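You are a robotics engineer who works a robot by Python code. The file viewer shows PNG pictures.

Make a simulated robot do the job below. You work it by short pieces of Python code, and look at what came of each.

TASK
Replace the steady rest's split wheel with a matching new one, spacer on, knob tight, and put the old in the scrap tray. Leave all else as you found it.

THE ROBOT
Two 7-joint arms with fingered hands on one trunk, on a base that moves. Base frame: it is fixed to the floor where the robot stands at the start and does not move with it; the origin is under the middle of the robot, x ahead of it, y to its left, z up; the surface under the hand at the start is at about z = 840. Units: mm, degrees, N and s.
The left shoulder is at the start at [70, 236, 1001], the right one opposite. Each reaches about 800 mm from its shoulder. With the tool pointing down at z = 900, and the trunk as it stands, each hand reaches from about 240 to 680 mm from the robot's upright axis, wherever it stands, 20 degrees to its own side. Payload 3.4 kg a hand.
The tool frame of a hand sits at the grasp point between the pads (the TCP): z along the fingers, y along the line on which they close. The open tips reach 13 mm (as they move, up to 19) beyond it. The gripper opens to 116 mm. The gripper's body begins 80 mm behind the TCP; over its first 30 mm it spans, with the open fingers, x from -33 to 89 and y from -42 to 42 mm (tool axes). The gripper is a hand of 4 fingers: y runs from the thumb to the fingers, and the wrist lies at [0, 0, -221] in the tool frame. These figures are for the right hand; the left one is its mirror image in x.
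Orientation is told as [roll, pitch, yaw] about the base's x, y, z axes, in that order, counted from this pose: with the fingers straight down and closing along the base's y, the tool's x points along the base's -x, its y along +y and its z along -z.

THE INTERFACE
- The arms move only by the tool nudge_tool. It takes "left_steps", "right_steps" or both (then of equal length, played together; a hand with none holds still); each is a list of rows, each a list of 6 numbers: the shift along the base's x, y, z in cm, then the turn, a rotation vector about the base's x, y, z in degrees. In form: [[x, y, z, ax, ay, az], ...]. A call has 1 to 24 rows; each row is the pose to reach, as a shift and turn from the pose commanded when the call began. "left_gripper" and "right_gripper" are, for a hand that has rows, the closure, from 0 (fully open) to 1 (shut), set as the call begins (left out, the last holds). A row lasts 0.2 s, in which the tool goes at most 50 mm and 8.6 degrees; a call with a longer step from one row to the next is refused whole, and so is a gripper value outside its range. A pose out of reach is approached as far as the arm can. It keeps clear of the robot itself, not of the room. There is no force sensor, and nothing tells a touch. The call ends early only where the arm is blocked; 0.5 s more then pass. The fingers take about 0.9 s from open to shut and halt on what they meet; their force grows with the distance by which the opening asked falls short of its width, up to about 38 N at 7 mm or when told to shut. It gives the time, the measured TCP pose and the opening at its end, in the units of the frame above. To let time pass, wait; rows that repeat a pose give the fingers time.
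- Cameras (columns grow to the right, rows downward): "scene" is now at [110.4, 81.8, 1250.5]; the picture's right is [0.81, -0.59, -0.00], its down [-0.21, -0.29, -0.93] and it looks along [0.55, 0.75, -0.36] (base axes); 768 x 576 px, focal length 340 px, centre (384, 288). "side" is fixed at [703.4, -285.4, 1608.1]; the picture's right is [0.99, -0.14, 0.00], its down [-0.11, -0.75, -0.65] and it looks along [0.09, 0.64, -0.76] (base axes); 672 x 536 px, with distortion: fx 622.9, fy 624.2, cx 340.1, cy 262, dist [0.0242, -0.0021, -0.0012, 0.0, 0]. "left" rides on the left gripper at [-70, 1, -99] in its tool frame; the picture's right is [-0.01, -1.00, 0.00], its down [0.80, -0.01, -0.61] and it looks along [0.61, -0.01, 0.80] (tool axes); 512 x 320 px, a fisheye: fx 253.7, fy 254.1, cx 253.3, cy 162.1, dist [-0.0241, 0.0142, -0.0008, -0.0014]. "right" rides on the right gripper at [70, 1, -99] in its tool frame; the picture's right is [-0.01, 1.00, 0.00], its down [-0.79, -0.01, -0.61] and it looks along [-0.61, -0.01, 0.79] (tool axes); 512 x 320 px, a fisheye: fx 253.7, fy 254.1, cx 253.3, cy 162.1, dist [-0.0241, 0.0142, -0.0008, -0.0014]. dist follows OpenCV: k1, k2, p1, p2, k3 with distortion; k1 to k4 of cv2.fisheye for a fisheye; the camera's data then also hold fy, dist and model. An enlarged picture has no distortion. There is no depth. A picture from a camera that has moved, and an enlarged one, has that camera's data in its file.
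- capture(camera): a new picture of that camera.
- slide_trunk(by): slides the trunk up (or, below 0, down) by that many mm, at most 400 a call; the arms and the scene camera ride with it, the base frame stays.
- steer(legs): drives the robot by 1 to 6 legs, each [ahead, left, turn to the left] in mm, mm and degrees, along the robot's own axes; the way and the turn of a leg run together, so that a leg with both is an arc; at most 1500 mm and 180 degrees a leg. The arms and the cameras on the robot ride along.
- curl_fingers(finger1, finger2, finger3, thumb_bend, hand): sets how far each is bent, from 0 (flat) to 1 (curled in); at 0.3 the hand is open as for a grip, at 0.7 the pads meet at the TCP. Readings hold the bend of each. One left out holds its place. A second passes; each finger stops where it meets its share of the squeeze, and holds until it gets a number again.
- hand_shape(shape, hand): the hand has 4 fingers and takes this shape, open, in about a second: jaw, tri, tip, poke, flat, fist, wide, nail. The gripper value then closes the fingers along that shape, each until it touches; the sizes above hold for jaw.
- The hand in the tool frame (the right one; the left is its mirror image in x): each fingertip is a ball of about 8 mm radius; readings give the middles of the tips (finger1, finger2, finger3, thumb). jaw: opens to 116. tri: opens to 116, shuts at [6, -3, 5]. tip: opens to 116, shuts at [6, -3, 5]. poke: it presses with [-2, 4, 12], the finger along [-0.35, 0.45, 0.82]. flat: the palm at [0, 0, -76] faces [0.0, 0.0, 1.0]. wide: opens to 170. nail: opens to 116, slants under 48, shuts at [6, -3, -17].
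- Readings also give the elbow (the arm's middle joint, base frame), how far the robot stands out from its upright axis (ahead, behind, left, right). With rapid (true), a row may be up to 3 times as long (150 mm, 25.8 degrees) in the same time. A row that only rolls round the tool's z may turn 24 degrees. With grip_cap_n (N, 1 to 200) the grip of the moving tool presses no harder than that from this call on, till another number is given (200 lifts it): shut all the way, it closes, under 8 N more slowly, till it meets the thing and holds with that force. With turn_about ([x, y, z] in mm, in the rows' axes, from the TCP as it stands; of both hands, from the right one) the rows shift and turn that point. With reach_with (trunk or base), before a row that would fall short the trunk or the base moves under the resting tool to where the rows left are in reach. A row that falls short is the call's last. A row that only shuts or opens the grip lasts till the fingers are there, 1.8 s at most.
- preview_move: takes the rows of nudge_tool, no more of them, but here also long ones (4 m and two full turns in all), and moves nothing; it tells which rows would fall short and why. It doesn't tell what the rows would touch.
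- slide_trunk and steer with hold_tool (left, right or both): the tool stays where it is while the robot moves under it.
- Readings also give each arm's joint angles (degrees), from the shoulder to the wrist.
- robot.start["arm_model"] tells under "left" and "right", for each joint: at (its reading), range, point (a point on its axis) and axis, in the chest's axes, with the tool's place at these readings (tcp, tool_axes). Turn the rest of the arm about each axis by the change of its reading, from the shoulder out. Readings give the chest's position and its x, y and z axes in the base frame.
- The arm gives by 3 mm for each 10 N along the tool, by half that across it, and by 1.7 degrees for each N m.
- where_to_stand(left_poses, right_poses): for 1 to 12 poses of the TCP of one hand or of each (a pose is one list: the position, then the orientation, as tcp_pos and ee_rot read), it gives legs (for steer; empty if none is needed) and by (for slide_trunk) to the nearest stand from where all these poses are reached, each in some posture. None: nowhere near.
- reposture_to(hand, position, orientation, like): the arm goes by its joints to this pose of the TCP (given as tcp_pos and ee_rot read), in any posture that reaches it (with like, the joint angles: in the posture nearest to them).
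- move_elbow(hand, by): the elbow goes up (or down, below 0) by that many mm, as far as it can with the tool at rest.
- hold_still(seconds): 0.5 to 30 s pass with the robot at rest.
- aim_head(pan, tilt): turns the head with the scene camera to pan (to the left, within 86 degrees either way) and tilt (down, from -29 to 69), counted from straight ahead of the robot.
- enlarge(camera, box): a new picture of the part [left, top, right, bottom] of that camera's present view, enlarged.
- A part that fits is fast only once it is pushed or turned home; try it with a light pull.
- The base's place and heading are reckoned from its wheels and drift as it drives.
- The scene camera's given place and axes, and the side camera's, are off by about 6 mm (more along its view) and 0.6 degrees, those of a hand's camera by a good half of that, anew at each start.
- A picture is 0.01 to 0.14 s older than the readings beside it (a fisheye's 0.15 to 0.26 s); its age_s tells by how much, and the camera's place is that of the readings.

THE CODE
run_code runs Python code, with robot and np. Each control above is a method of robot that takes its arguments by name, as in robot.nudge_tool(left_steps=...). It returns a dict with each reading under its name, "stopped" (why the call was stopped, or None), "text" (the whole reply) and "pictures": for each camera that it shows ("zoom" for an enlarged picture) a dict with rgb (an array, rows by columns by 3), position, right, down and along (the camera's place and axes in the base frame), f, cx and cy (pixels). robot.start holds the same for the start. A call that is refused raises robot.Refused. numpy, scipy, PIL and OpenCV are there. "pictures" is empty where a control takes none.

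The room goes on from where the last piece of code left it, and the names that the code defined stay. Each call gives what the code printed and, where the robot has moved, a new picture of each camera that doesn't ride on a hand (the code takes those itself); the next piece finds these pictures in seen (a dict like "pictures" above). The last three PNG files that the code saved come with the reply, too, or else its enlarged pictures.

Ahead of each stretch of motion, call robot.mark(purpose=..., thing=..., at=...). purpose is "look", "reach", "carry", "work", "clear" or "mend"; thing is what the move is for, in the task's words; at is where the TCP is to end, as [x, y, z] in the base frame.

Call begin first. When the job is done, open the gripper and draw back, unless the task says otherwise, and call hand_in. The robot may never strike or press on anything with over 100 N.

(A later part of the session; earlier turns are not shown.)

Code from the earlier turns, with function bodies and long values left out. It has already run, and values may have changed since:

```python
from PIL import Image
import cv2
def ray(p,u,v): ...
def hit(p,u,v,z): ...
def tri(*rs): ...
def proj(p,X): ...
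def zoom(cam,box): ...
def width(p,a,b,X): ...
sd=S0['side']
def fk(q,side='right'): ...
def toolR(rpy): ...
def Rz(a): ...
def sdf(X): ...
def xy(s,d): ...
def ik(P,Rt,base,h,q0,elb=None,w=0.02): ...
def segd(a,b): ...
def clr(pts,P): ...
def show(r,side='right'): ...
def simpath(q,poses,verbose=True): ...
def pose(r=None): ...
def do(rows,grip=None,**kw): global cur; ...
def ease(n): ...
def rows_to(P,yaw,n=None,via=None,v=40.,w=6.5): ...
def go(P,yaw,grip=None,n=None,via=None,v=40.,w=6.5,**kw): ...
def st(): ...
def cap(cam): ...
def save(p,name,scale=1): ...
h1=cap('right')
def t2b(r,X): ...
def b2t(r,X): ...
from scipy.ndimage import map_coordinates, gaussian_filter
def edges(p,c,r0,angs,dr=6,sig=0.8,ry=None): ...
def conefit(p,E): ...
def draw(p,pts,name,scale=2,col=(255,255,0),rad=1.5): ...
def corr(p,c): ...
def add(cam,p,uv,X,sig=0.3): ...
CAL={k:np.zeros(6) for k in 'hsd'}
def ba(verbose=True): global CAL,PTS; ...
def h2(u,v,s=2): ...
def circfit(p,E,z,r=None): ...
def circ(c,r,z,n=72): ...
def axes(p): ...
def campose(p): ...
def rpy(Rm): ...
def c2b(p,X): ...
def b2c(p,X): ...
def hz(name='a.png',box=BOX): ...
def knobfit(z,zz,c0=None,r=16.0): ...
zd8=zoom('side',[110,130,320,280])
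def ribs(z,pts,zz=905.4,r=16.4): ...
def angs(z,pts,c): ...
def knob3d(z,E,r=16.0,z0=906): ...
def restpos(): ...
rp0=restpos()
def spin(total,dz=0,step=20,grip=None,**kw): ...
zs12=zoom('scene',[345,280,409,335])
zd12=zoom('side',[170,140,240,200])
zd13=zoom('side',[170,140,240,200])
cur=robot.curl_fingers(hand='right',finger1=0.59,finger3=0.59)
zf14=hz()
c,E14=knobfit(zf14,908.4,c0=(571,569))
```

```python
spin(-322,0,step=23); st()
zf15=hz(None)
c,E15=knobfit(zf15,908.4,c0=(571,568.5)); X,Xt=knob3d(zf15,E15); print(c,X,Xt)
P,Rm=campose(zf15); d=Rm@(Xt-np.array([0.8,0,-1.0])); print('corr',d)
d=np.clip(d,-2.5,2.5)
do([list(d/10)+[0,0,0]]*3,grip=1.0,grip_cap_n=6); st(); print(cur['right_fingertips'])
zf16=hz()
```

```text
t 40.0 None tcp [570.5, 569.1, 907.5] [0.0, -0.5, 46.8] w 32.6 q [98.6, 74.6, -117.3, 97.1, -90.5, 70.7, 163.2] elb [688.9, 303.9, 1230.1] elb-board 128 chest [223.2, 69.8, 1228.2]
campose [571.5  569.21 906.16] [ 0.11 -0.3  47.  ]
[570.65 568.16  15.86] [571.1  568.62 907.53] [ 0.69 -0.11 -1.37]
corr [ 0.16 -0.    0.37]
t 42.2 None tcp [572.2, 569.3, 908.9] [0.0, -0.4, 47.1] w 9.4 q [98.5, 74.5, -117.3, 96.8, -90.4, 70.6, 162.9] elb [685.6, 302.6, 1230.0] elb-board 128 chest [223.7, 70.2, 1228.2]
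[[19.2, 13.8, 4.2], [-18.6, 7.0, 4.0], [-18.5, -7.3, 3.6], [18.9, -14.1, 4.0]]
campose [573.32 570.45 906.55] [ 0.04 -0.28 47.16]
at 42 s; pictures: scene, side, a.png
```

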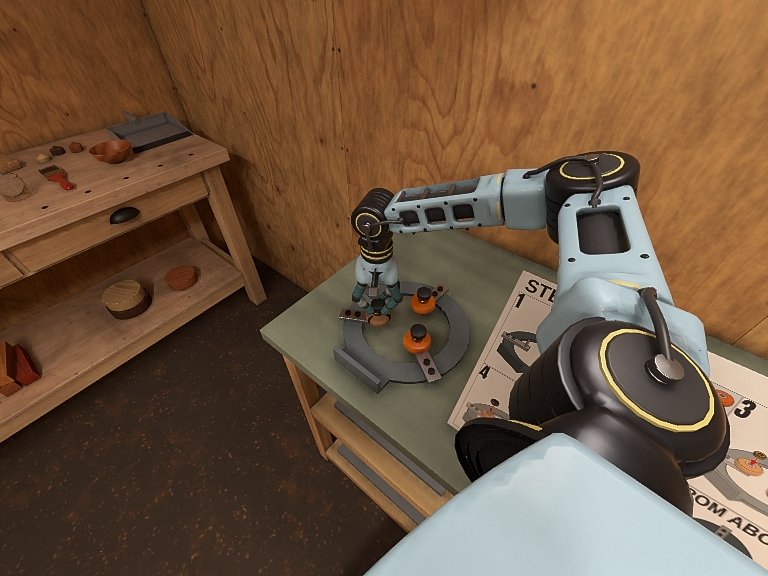

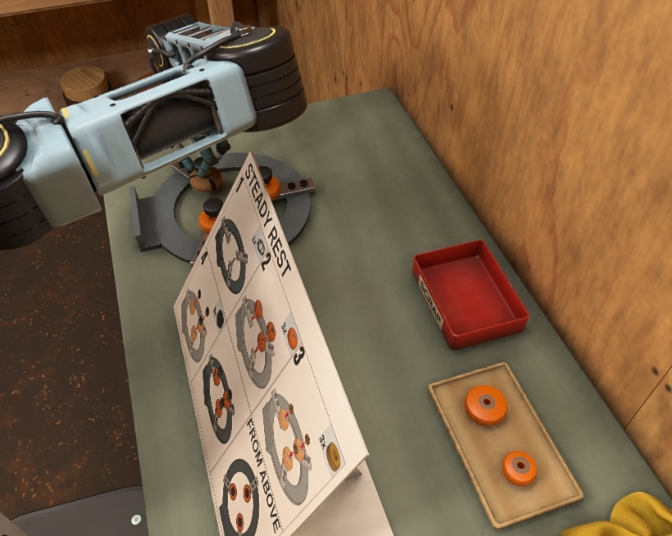

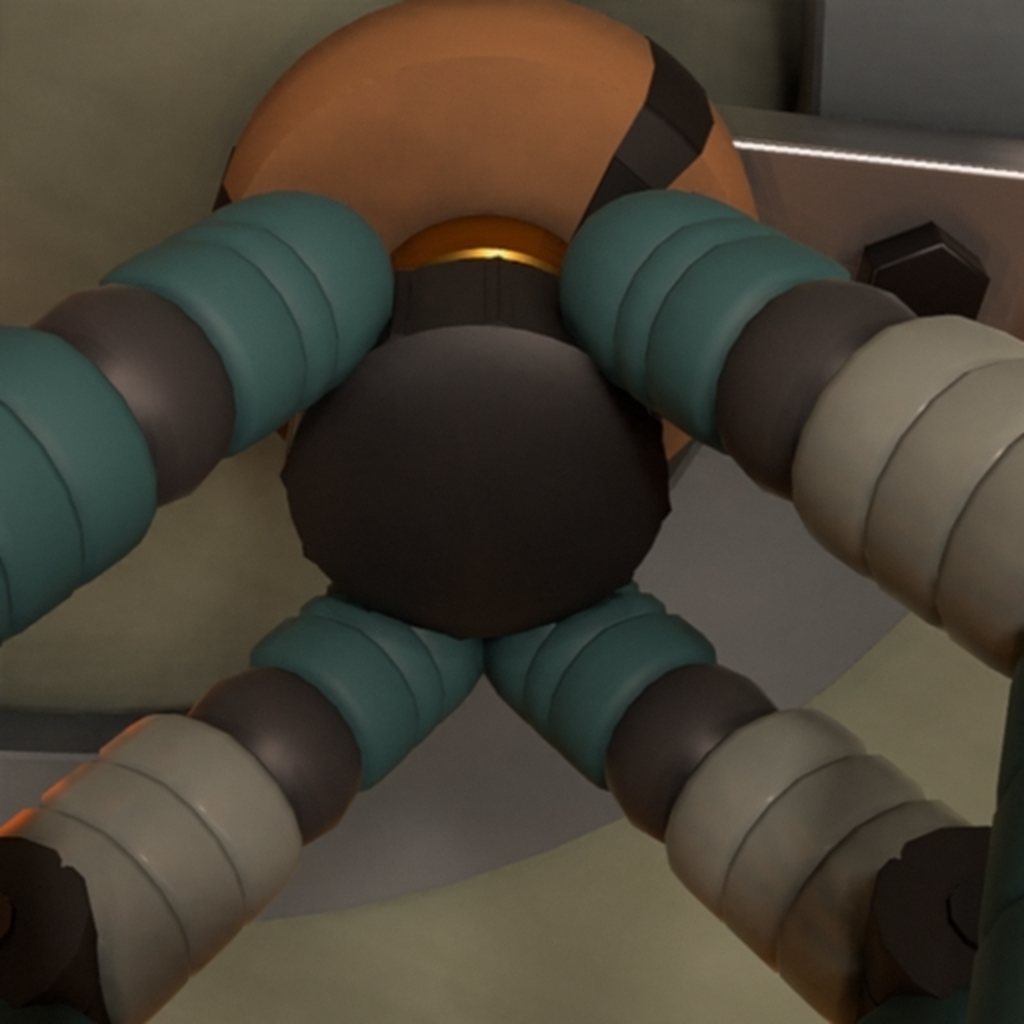

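```python
E16=edges(zf16,h2(476,481),96,np.r_[np.arange(-5,25,5),np.arange(65,115,5),np.arange(155,190,5),np.arange(240,300,4)],dr=4,ry=77.5)
print(knob3d(zf16,E16))
def spin2(total,dz,off0,off1,yaw,step=21,grip=None,**kw):
    # off0/off1: knob axis in the tool frame (x,y) as commanded at the start / from then on
    n=int(np.ceil(abs(total)/step*1.15))+1
    t=np.arange(1,n+1)/n; t=0.75*t+0.25*(1-np.cos(np.pi*t))/2
    K=toolR([0,0,yaw])@np.r_[off0,0]
    rows=[]
    for x in t:
        p=K-toolR([0,0,yaw+total*x])@np.r_[off1,0]
        rows.append([p[0]/10,p[1]/10,dz/10*x,0,0,total*x])
    return do(rows,grip,**kw)
try:
    spin2(322,3.3,(0,0),(1.3,0),47)
except robot.Refused as e:
    print('refused',e)
st(); print(cur['right_fingertips']); print(restpos())
zf17=hz()
zd17=zoom('side',[170,140,240,200]); save(zd17,'c.png')
```

```text
(array([571.77, 568.56, 907.91]), array([ 2.43, -0.14, -1.37]))
t 46.7 None tcp [572.0, 568.7, 909.5] [0.0, -0.5, 9.1] w 9.3 q [100.3, 74.8, -118.5, 97.2, -90.0, 71.3, -159.3] elb [692.4, 301.3, 1229.2] elb-board 127 chest [223.5, 70.7, 1224.8]
[[19.2, 13.8, 4.2], [-18.6, 7.0, 4.0], [-19.4, -7.2, 5.2], [18.9, -14.1, 4.0]]
[[ 12.97 -10.11]
 [  9.14   0.13]]
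campose [573.22 569.1  907.91] [ 0.05 -0.26  9.2 ]
at 47 s; pictures: scene, side, a.png, c.png
```

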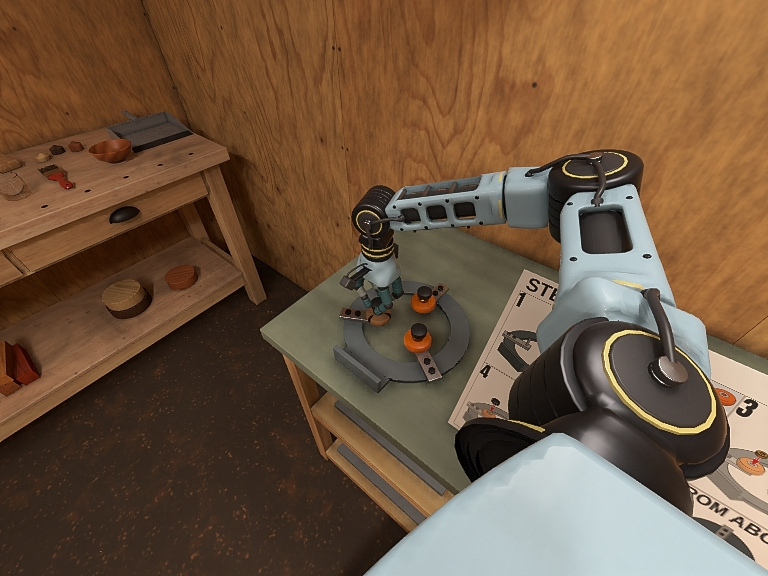

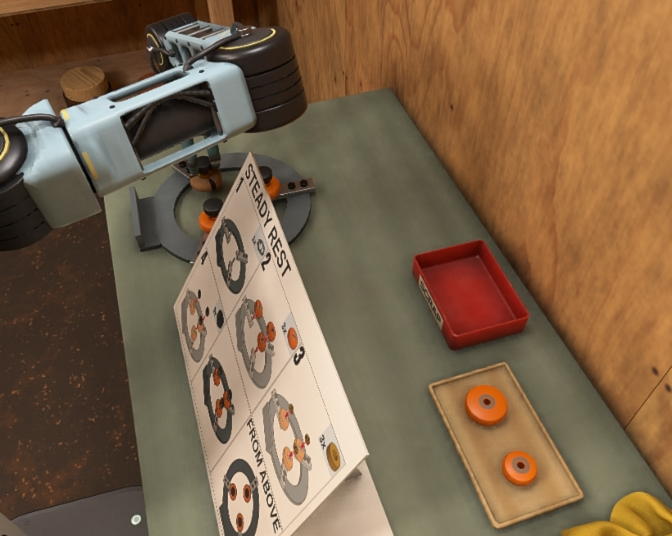

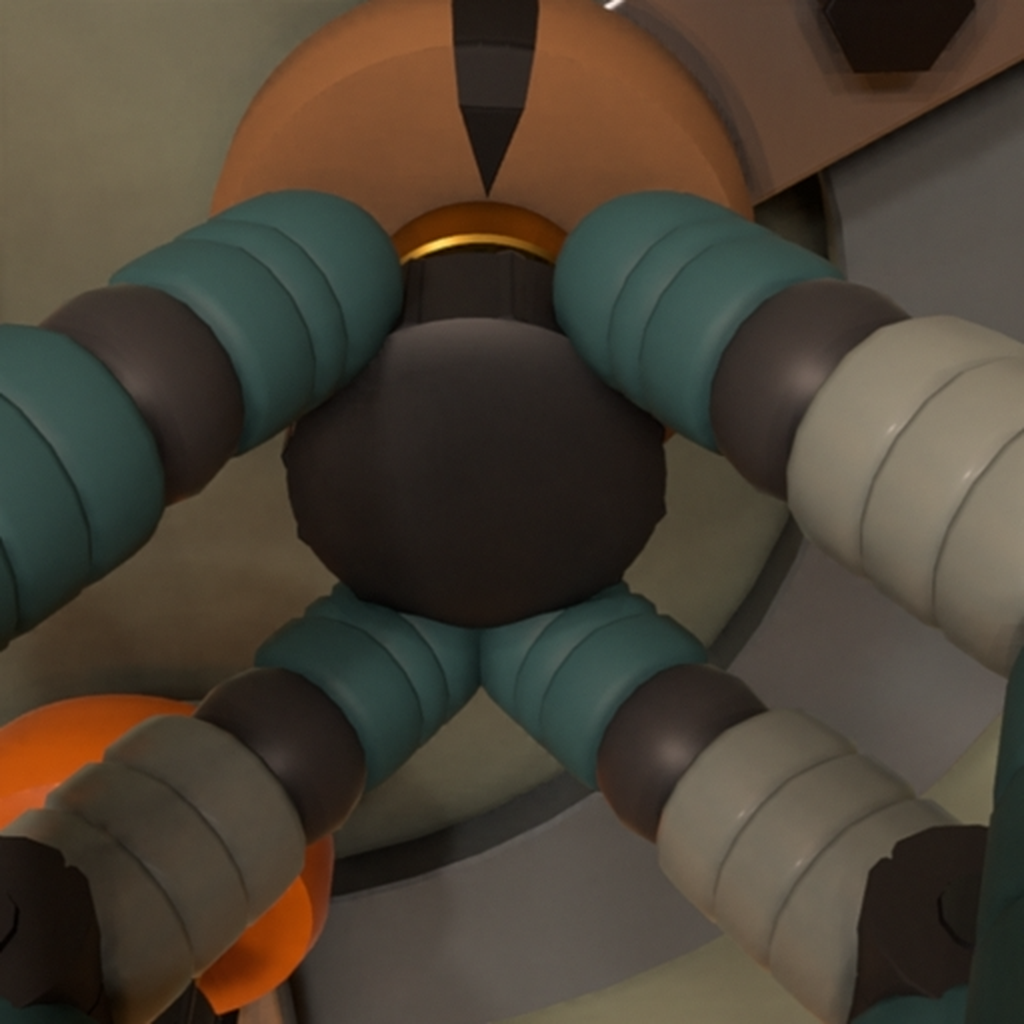

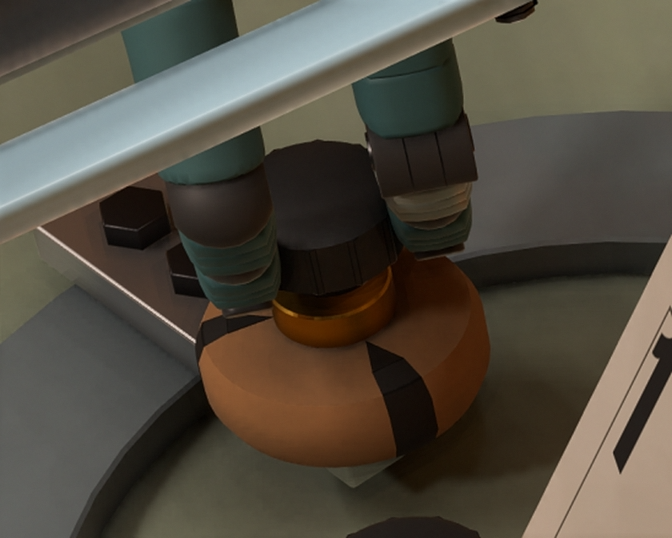

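```python
def spinrows(total,dz,off0,off1,yaw,step=21):
    n=int(np.ceil(abs(total)/step*1.15))+1
    t=np.arange(1,n+1)/n; t=0.75*t+0.25*(1-np.cos(np.pi*t))/2
    K=toolR([0,0,yaw])@np.r_[off0,0]
    return [list((K-toolR([0,0,yaw+total*x])@np.r_[off1,0])[:2]/10)+[dz/10*x,0,0,total*x] for x in t]
def knobtop_side():
    z=zoom('side',[170,140,240,200]); g=z['rgb'].astype(float).mean(2)
    col=g[110:190,318:335].mean(1); gr=np.abs(np.diff(gaussian_filter(col,1))); i=gr.argmax()
    return 110+i+0.5+ (0.5*(gr[i-1]-gr[i+1])/(gr[i-1]-2*gr[i]+gr[i+1]) if 0<i<len(gr)-1 else 0),z
print('top row',knobtop_side()[0])
do([[0,0,-0.1,0,0,0],[0,0,-0.1,0,0,0]]+[np.array(x)+[0,0,-0.1,0,0,0] for x in spinrows(-322,-0.9,(1.3,0),(1.6,0),9,23)],grip=1-33/116); st()
zf18=hz(None)
c,E18=knobfit(zf18,909.5,c0=(571,568.5)); X,Xt=knob3d(zf18,E18); print(c,X,Xt); print('top row',knobtop_side()[0])
do([[0,0,0,0,0,0]],grip=1.0,grip_cap_n=6); st(); print(cur['right_fingertips'])
z0=hz(None)
do(spinrows(322,3.5,(1.6,0),(1.6,0),47)); st(); print(cur['right_fingertips']); print(restpos())
zf19=hz()
t,z=knobtop_side(); print('top row',t); save(z,'c.png')
```

```text
top row 140.27218615085593
t 51.2 None tcp [573.2, 569.7, 910.9] [-0.1, -0.3, 46.6] w 33.0 q [99.9, 74.5, -118.2, 96.7, -89.9, 71.1, 162.9] elb [689.5, 304.3, 1232.5] elb-board 131 chest [223.8, 70.2, 1226.5]
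campose [572.9  568.97 909.09] [-0.09 -0.23 46.85]
[570.4  567.22  15.96] [570.52 567.34 909.27] [ 2.82  0.62 -0.19]
top row 142.30098517010788
t 52.6 None tcp [573.4, 570.1, 910.7] [-0.1, -0.3, 46.7] w 8.8 q [99.8, 74.4, -118.2, 96.5, -89.8, 71.1, 162.7] elb [688.9, 305.5, 1228.4] elb-board 127 chest [223.9, 69.9, 1226.5]
[[19.0, 17.3, 5.1], [-19.5, 8.4, 4.8], [-18.7, -6.9, 6.6], [18.8, -16.3, 4.7]]
campose [573.16 569.36 908.86] [-0.06 -0.21 46.94]
t 57.0 None tcp [573.4, 568.6, 910.6] [-0.2, -0.3, 8.9] w 8.7 q [102.6, 74.6, -120.8, 97.2, -89.1, 71.3, -159.3] elb [690.3, 301.3, 1230.3] elb-board 128 chest [223.4, 72.3, 1223.3]
[[18.4, 14.9, 4.9], [-19.0, 5.3, 3.8], [-19.6, -6.5, 5.0], [19.0, -13.9, 4.5]]
[[ 12.97 -10.11]
 [  9.14   0.13]]
campose [573.56 568.32 910.74] [-0.18 -0.27  8.89]
top row 135.51203221025332
at 57 s; pictures: scene, side, a.png, c.png
```

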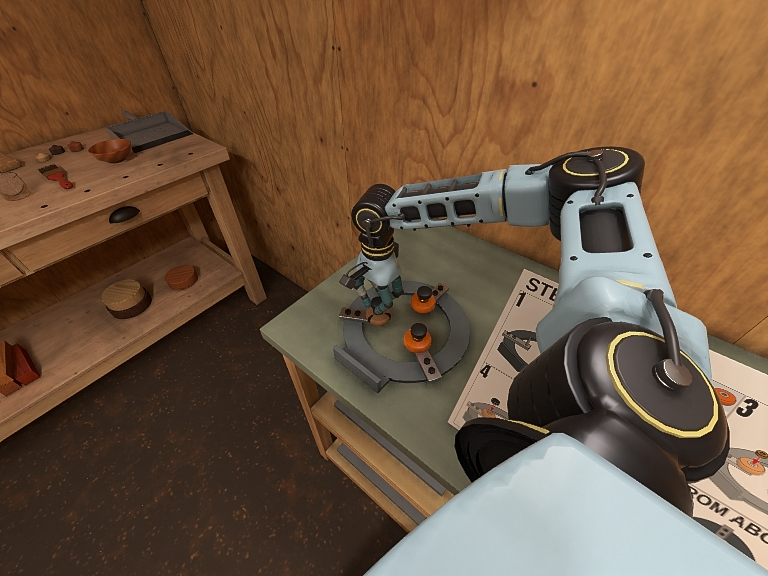

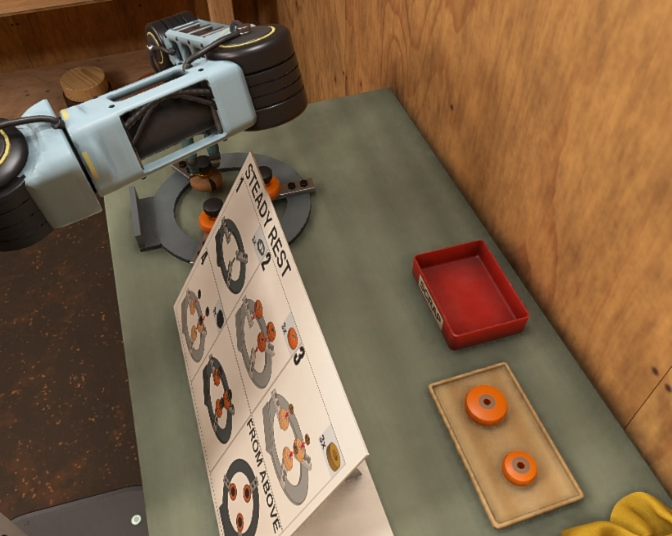

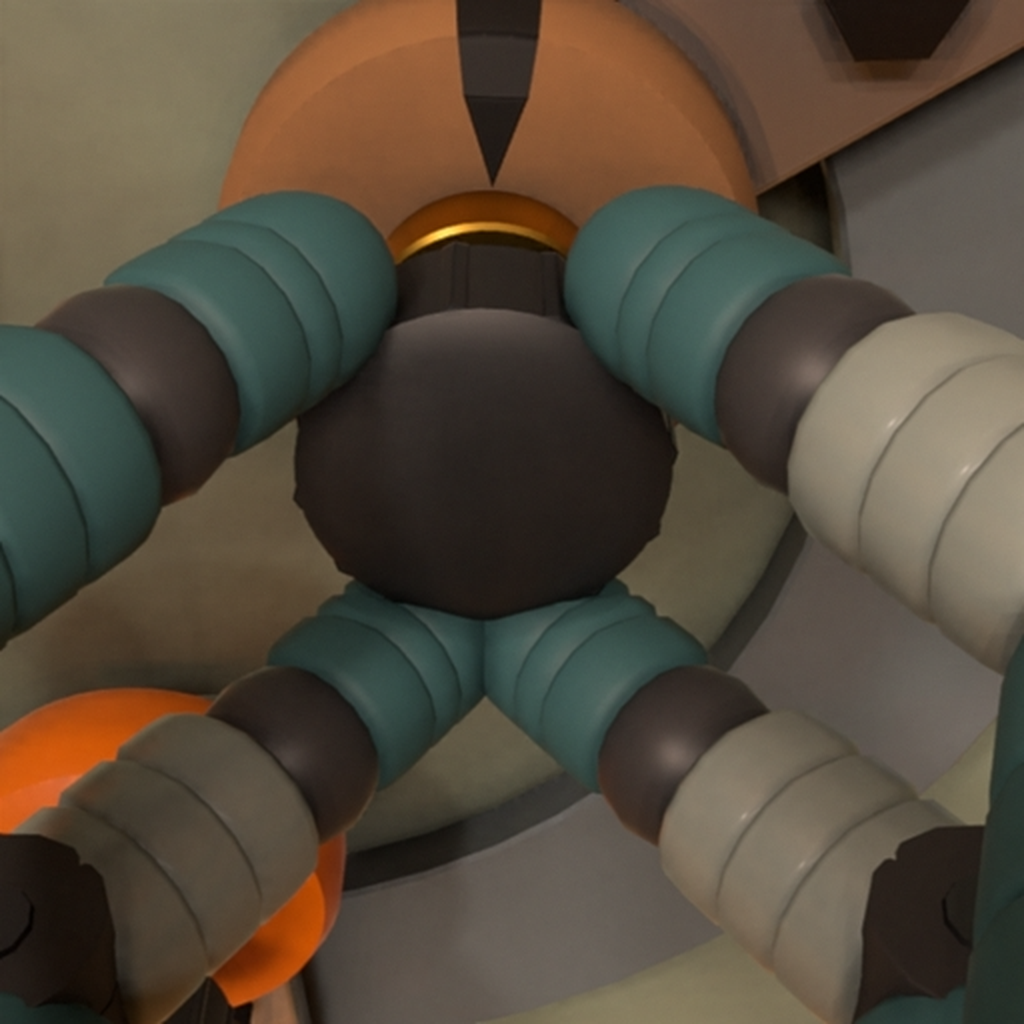

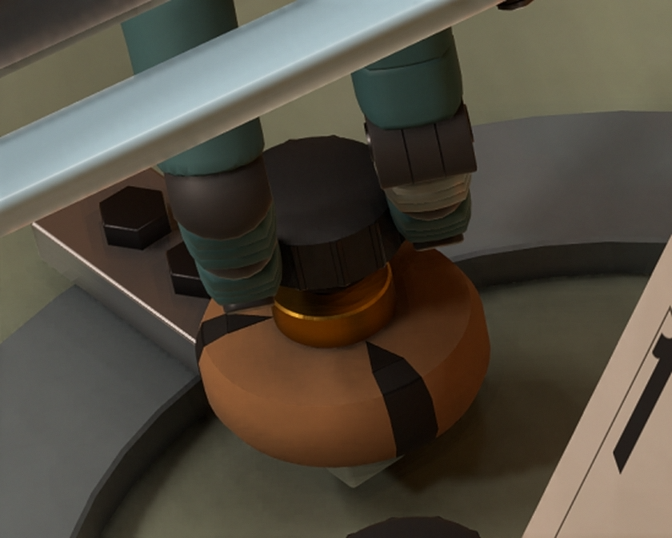

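```python
do([[0,0,0.12,0,0,0],[0,0,0.25,0,0,0]]); st()
t2,z=knobtop_side(); print('top row',t2); save(z,'c.png')
zf20=hz()
```

```text
t 57.6 None tcp [573.5, 568.6, 910.7] [-0.3, -0.3, 8.9] w 8.8 q [102.6, 74.6, -120.8, 97.1, -89.1, 71.4, -159.3] elb [690.3, 301.3, 1230.3] elb-board 128 chest [223.5, 72.3, 1223.3]
top row 135.51636318719667
campose [573.62 568.25 910.87] [-0.25 -0.3   8.91]
at 58 s; pictures: scene, side, c.png, a.png
```

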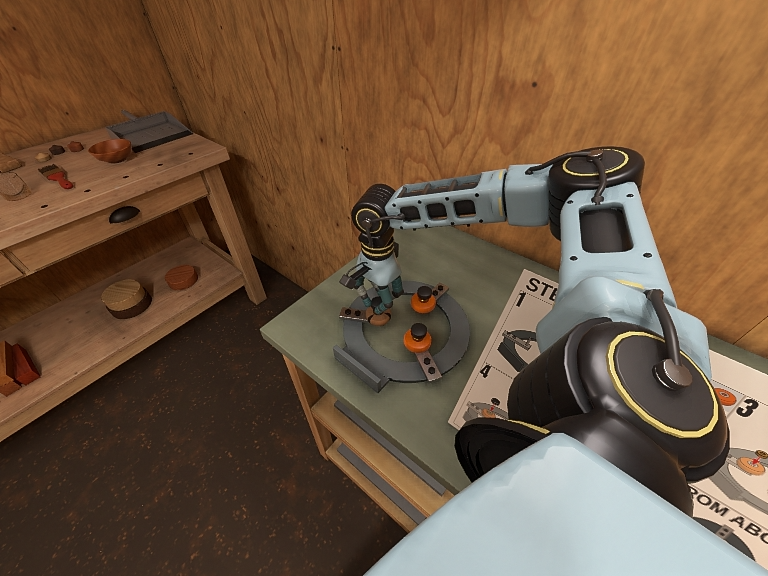

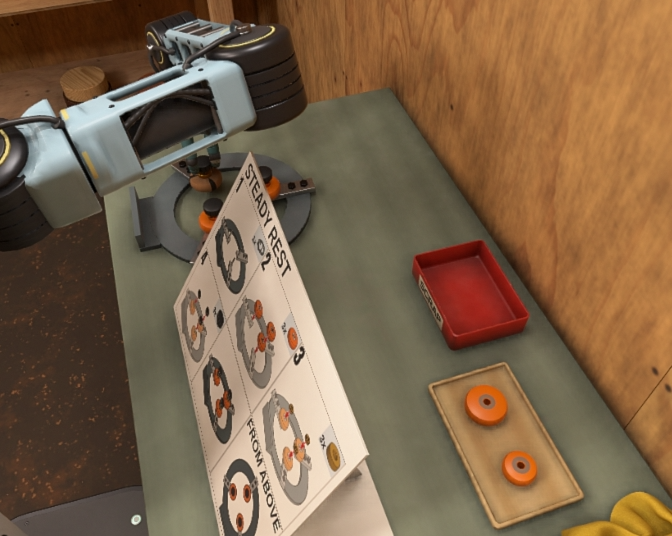

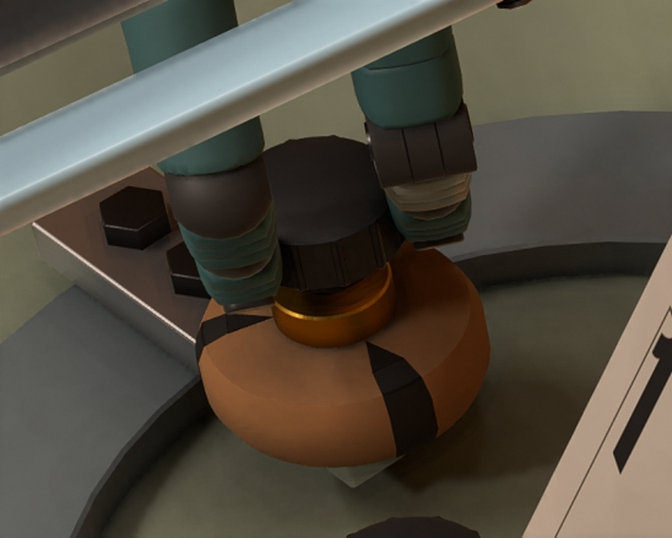

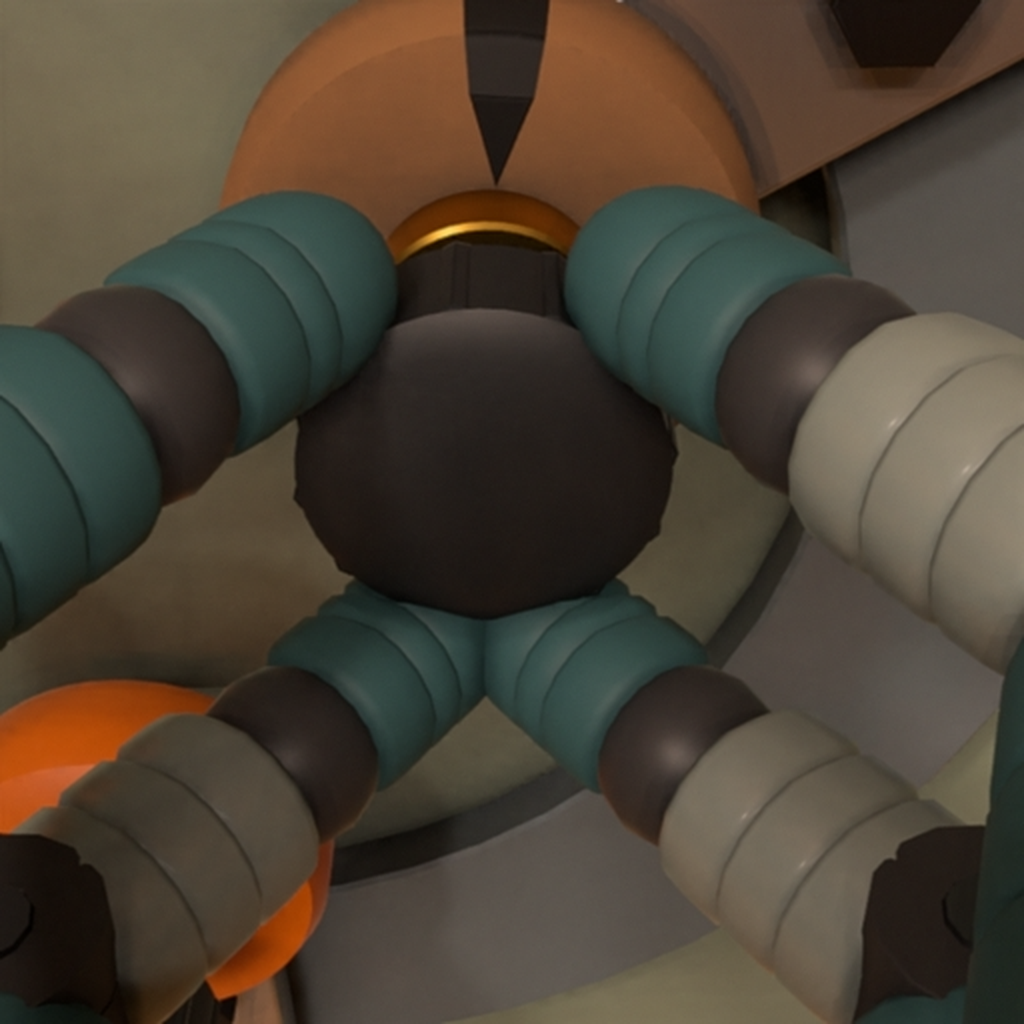

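```python
OFF=(1.6,0)
def rewind(dz,total=-322,yaw=9):
    do([[0,0,dz/20,0,0,0],[0,0,dz/10,0,0,0]]+[np.array(x)+[0,0,dz/10,0,0,0] for x in spinrows(total,0,OFF,OFF,yaw,23)],grip=1-33/116)
def regrip(zk,cap=6,want=(2.0,0,-1.5),c0=(571,568.2)):
    z=hz(None); c,E=knobfit(z,zk,c0=c0); X,Xt=knob3d(z,E); P,Rm=campose(z)
    d=Rm@(Xt-np.array(want)); print(' knob',X,Xt,'corr',d)
    d=np.clip(d,-2,2); d[np.abs(d)<0.6]=0
    do([list(d/10)+[0,0,0]]*2,grip=1.0,grip_cap_n=cap); print(' tips',cur['right_fingertips'])
    return X
last=t2; zk=910.6; dzr=-5.0
for i in range(2):
    rewind(dzr); print('top row open',knobtop_side()[0])
    X=regrip(zk)
    do(spinrows(322,4.6,OFF,OFF,47)); st()
    t,z=knobtop_side(); rp=restpos(); print('top row',t,'rise px',last-t,rp.ravel())
    if last-t>8 or np.abs(rp-rp0).max()>2 or last-t<2.5: break
    last=t; zk+=1.35; dzr=-3.2
save(z,'c.png'); zf21=hz()
```

```text
top row open 136.68645991245492
campose [572.87 570.39 910.09] [-0.07 -0.31 46.97]
 knob [571.12 568.27 910.15] [ 2.75 -0.18 -0.08] corr [-0.37 -0.66 -1.43]
 tips [[19.0, 17.9, 5.1], [-18.8, 15.4, 3.7], [-18.2, -14.6, 3.4], [18.7, -15.2, 5.8]]
t 67.4 None tcp [573.0, 567.7, 909.9] [-0.2, -0.2, 8.8] w 8.2 q [101.4, 75.0, -119.3, 97.5, -89.7, 71.6, -159.0] elb [690.0, 300.9, 1228.2] elb-board 126 chest [224.9, 71.2, 1225.6]
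top row 131.56588978443457 rise px 3.9504734027621 [ 12.97 -10.11   9.14   0.13]
top row open 155.79634729400428
campose [572.96 569.8  909.43] [-0.02 -0.19 46.86]
 knob [571.09 568.79 910.35] [ 2.01  0.67 -0.92] corr [-0.49  0.45 -0.58]
 tips [[18.9, 16.7, 5.2], [-19.3, 9.6, 4.9], [-18.8, -9.2, 4.7], [19.5, -16.1, 5.1]]
t 78.1 None tcp [573.3, 569.2, 914.9] [0.2, -0.4, 8.7] w 8.4 q [100.7, 75.3, -117.9, 97.7, -90.1, 72.2, -158.9] elb [690.0, 299.8, 1227.7] elb-board 126 chest [223.5, 70.2, 1225.6]
top row 111.93080101392835 rise px 19.63508877050623 [ 12.97 -10.11   9.14   0.13]
campose [573.17 567.24 914.39] [ 0.22 -0.32  8.73]
at 78 s; pictures: scene, side, c.png, a.png
```

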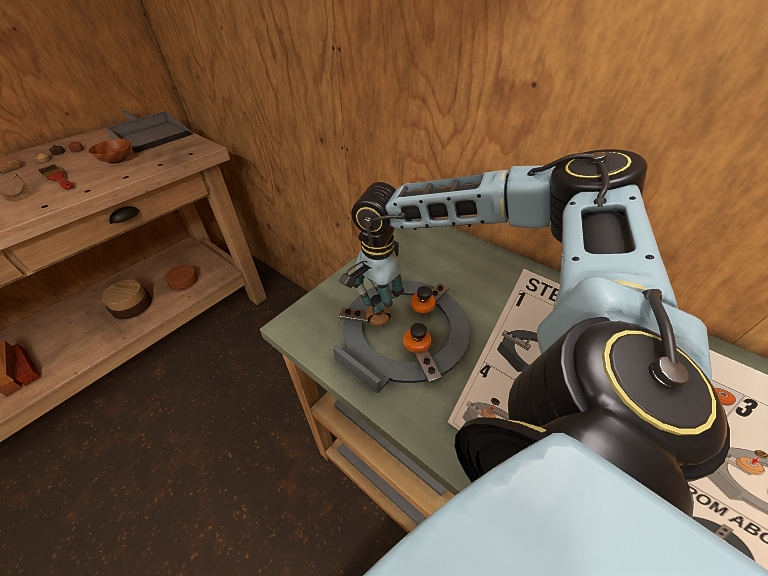

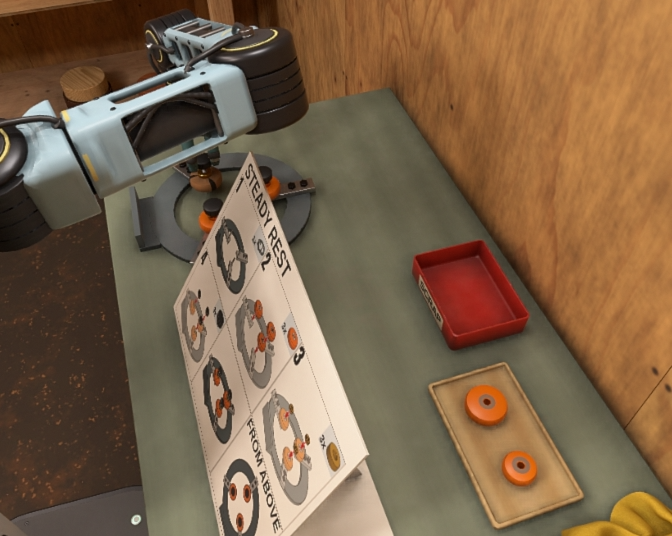

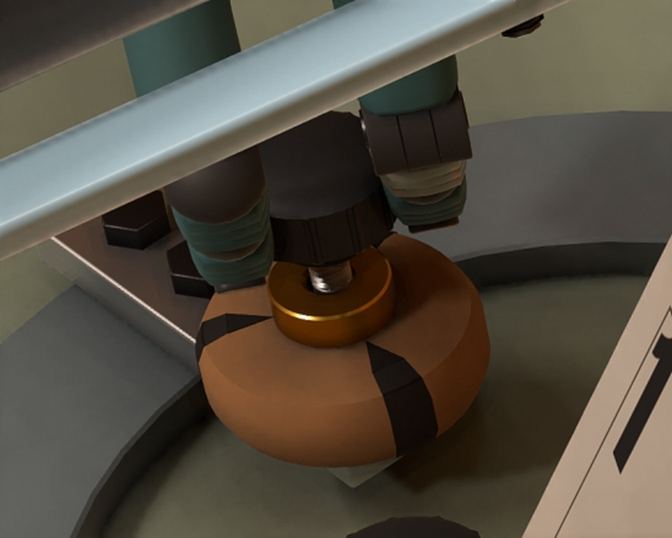

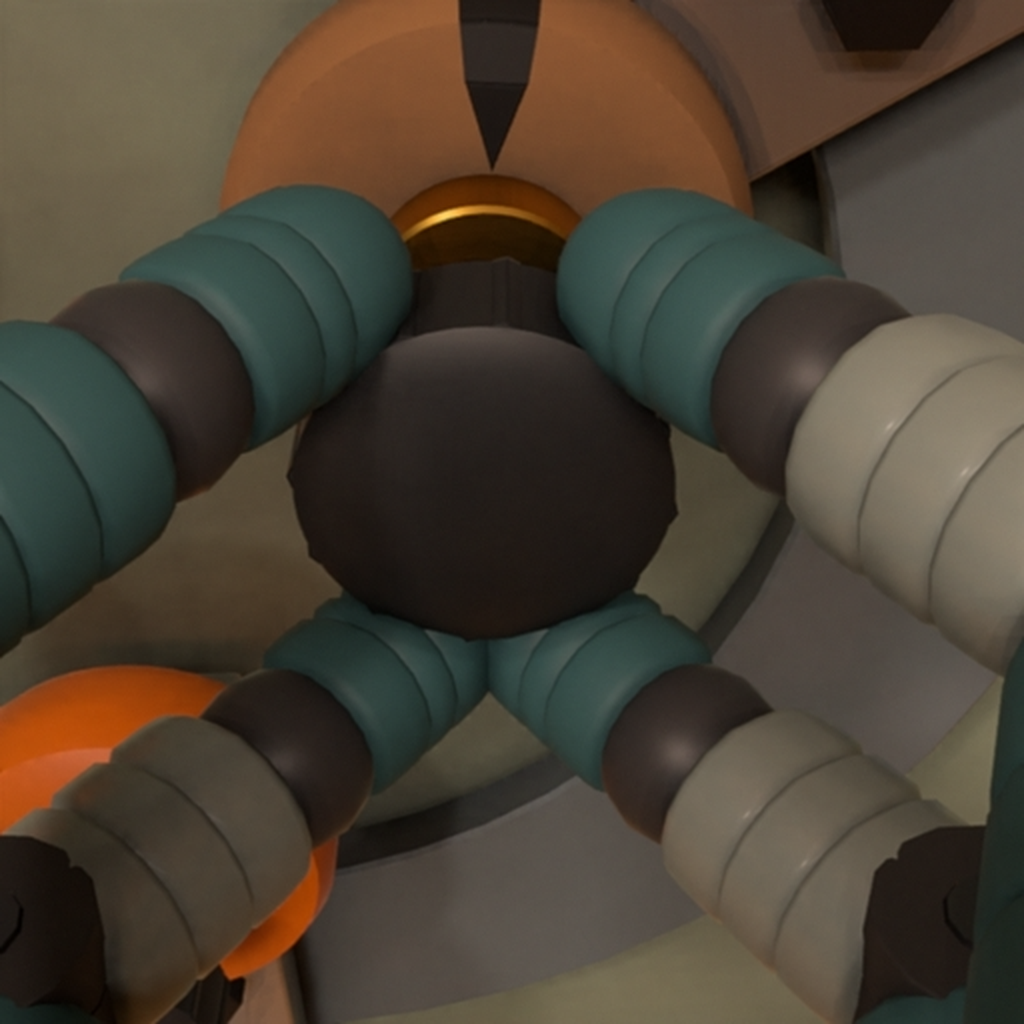

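```python
sc=corr(seen['scene'],CAL['s'])
ZB=838.
c0=hit(sc,261.5,329.5,ZB); e2=hit(sc,415,466,ZB); e3=hit(sc,330,277,ZB); print('corner',c0,e2,e3)
print(sdf(c0),sdf(e2),sdf(e3))
for n,u,v,z in [('armtip',338,319,858),('armtip2',342,309,858),('foot',334,347,878),('foot2',380,382,878),('near knob',418,329,906),('far knob',424,291,906),('ringL',342,335,846),('ringB',385,283,846)]:
    X=hit(sc,u,v,z); print(n,X,sdf(X))
# top-down view
xs=np.arange(330,830,1.); ys=np.arange(830,330,-1.)
G=np.stack(list(np.meshgrid(xs,ys))+[np.full((500,500),ZB)],-1).reshape(-1,3)
z=zoom('scene',[250,220,490,410]); uv=proj(corr(z,CAL['s']),G).reshape(500,500,2).astype(np.float32)
td=cv2.remap(z['rgb'],uv[...,0],uv[...,1],cv2.INTER_LINEAR); td=cv2.resize(td,(1000,1000))
for v in range(350,830,50):
    cv2.line(td,((v-330)*2,0),((v-330)*2,999),(255,255,255),1); cv2.putText(td,str(v),((v-330)*2+2,12),0,0.45,(255,255,0))
    cv2.line(td,(0,(830-v)*2),(999,(830-v)*2),(255,255,255),1); cv2.putText(td,str(v),(2,(830-v)*2-2),0,0.45,(255,255,0))
Image.fromarray(td).save('td.png')
base=np.array([223.5,70.2,98.05]); H=224.6
qn=np.array(cur['right_joint angles'])
for P in [(450,640,866),(520,690,853),(600,700,853),(440,600,866)]:
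    q,e,pts=ik(P,toolR([0,0,20]),base,H,qn,w=0.02); print(P,sdf(P),q,round(e,1),pts[3],clr(pts,P))
```

```text
corner [356.12 723.09 838.  ] [425.59 294.5  838.  ] [569.54 768.69 838.  ]
[  2.48 -13.55] [436.56 -23.26] [ -3.51 204.6 ]
armtip [497.78 622.68 858.  ] [127.   107.46]
armtip2 [521.61 641.44 858.  ] [112.89 134.31]
foot [442.74 552.4  878.  ] [186.09  40.55]
foot2 [464.52 432.96 878.  ] [307.49  40.23]
near knob [586.98 462.49 906.  ] [300.74 166.02]
far knob [670.54 530.69 906.  ] [248.9  260.59]
ringL [483.6  588.52 846.  ] [158.01  87.3 ]
ringB [659.76 653.02 846.  ] [126.65 272.26]
(450, 640, 866) [101.27  63.63] [  88.67   46.05 -113.8    76.52  -84.88   65.88 -162.38] 0.0 [ 597.19  402.36 1209.13] [148, 148, 339]
(520, 690, 853) [ 64.85 141.56] [  82.01   46.25 -106.6    63.88  -89.97   65.7  -169.  ] 23.9 [ 597.39  399.83 1188.38] [132, 132, 363]
(600, 700, 853) [ 69.57 222.05] [  86.87   51.82 -116.06   64.87  -90.     59.42 -169.  ] 49.1 [ 620.16  385.39 1202.55] [124, 124, 334]
(440, 600, 866) [138.78  46.52] [  90.87   51.23 -115.95   89.45  -89.15   64.89 -154.05] 0.0 [ 617.8   388.24 1215.85] [137, 137, 304]
at 78 s; pictures: td.png
```

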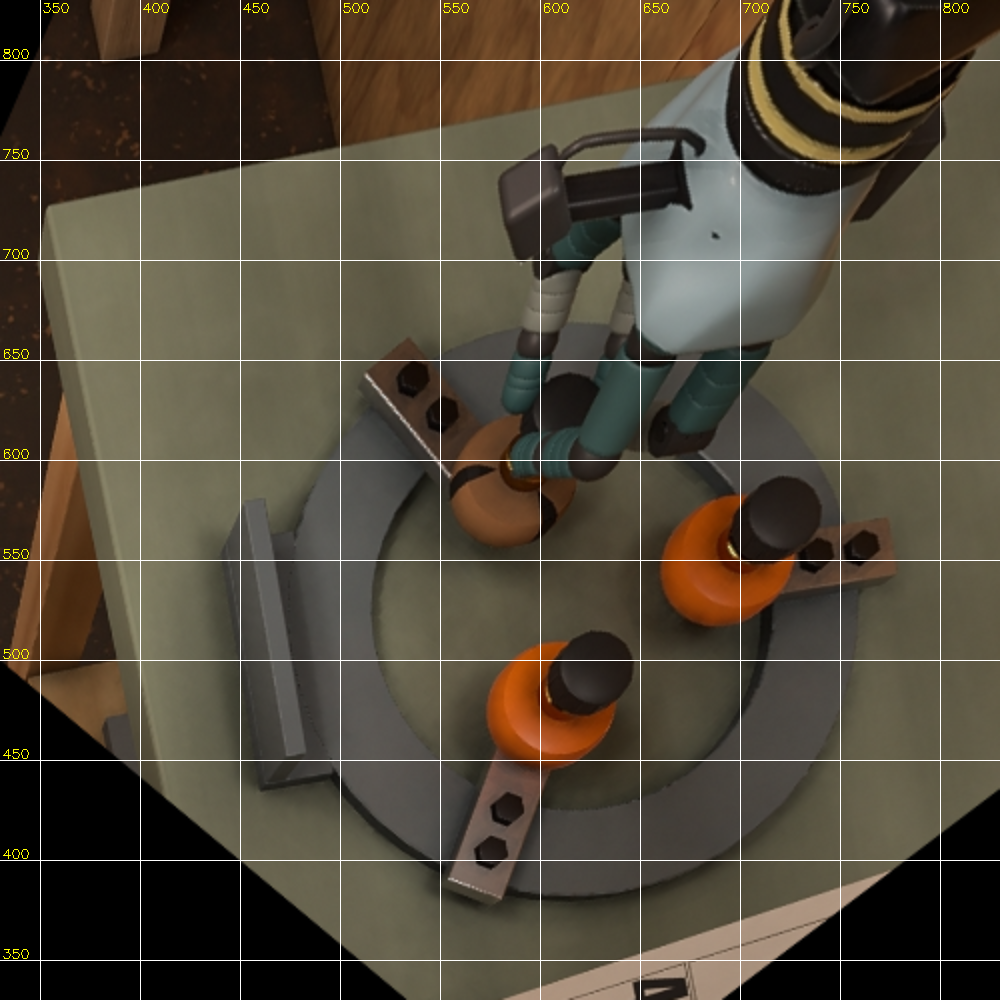

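```python
zc=zoom('scene',[245,315,285,345]); save(zc,'a.png')
im=Image.fromarray(h1['rgb']).crop((395,95,427,127)).resize((768,768),Image.BICUBIC); im.save('b.png')
E21=edges(zf21,h2(483,483),96,np.r_[np.arange(-5,25,5),np.arange(65,115,5),np.arange(155,190,5),np.arange(240,300,4)],dr=4,ry=78)
print(knob3d(zf21,E21,z0=915))
zc2=zoom('scene',[360,370,408,406]); save(zc2,'c.png')
```

```text
(array([570.72, 567.28, 915.93]), array([ 2.41,  0.43, -1.54]))
at 78 s; pictures: a.png, b.png, c.png
```

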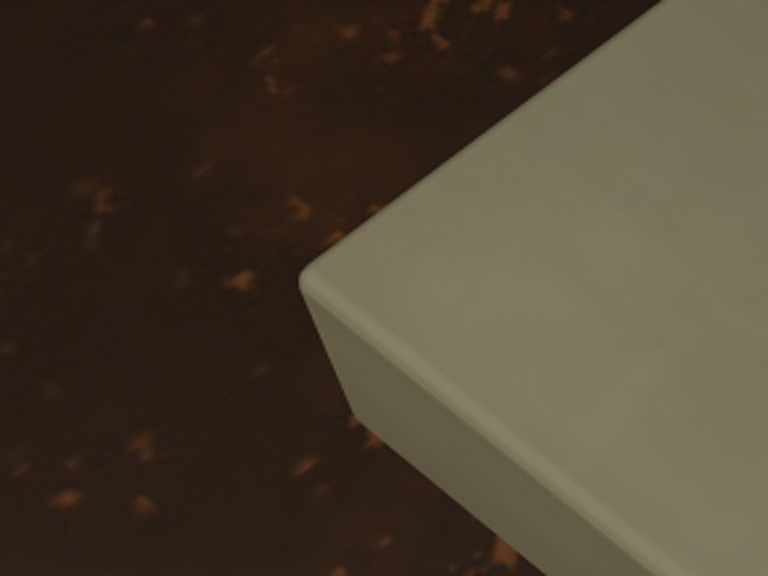

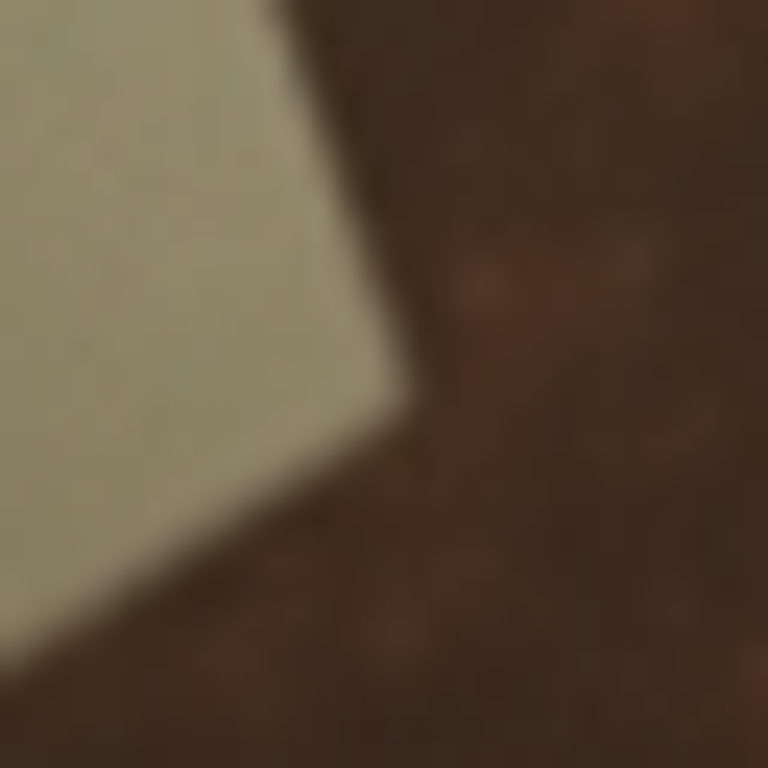

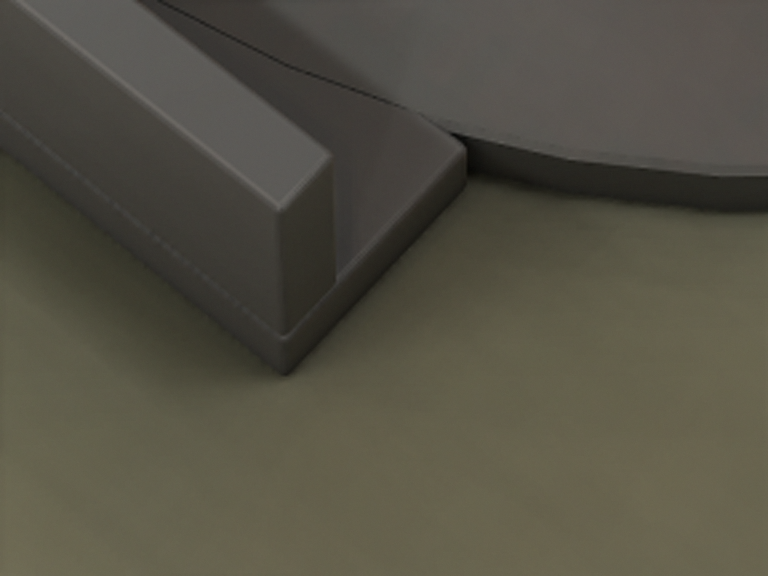

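```python
print(tri(ray(corr(zc,CAL['s']),300,274),ray(corr(h1,CAL['h']),411.9,111.5),ray(corr(sd,CAL['d']),97.5,148)))
print(tri(ray(corr(zc2,CAL['s']),286,376),ray(corr(zd8,CAL['d']),98,420)))
robot.mark(purpose='carry',thing='knob, to lay aside on the bench',at=[428,612,857])
go((428,612,866),-40,via=[(573.3,568,945),(440,610,945)],v=25)
zf22=hz(box=[150,60,360,250])
zs22=zoom('scene',[280,305,350,360]); save(zs22,'b.png')
zd22=zoom('side',[170,140,240,200]); save(zd22,'c.png')
```

```text
(array([353.75, 728.13, 834.41]), [1.2957593081372498, 1.6557722078185124, 2.069124178586247])
(array([459.63, 434.28, 839.52]), [0.5689319274355228, 0.5689319274353067])
t 80.7 None tcp [428.3, 608.8, 866.8] [0.0, -0.3, -39.9] w 8.8 q [93.1, 47.8, -118.9, 86.8, -86.1, 63.7, -94.6] elb [604.1, 398.7, 1222.4] elb-board 153 chest [223.4, 70.1, 1226.0]
campose [429.86 609.13 868.07] [  0.05  -0.14 -39.82]
at 81 s; pictures: scene, side, a.png, b.png, c.png
```

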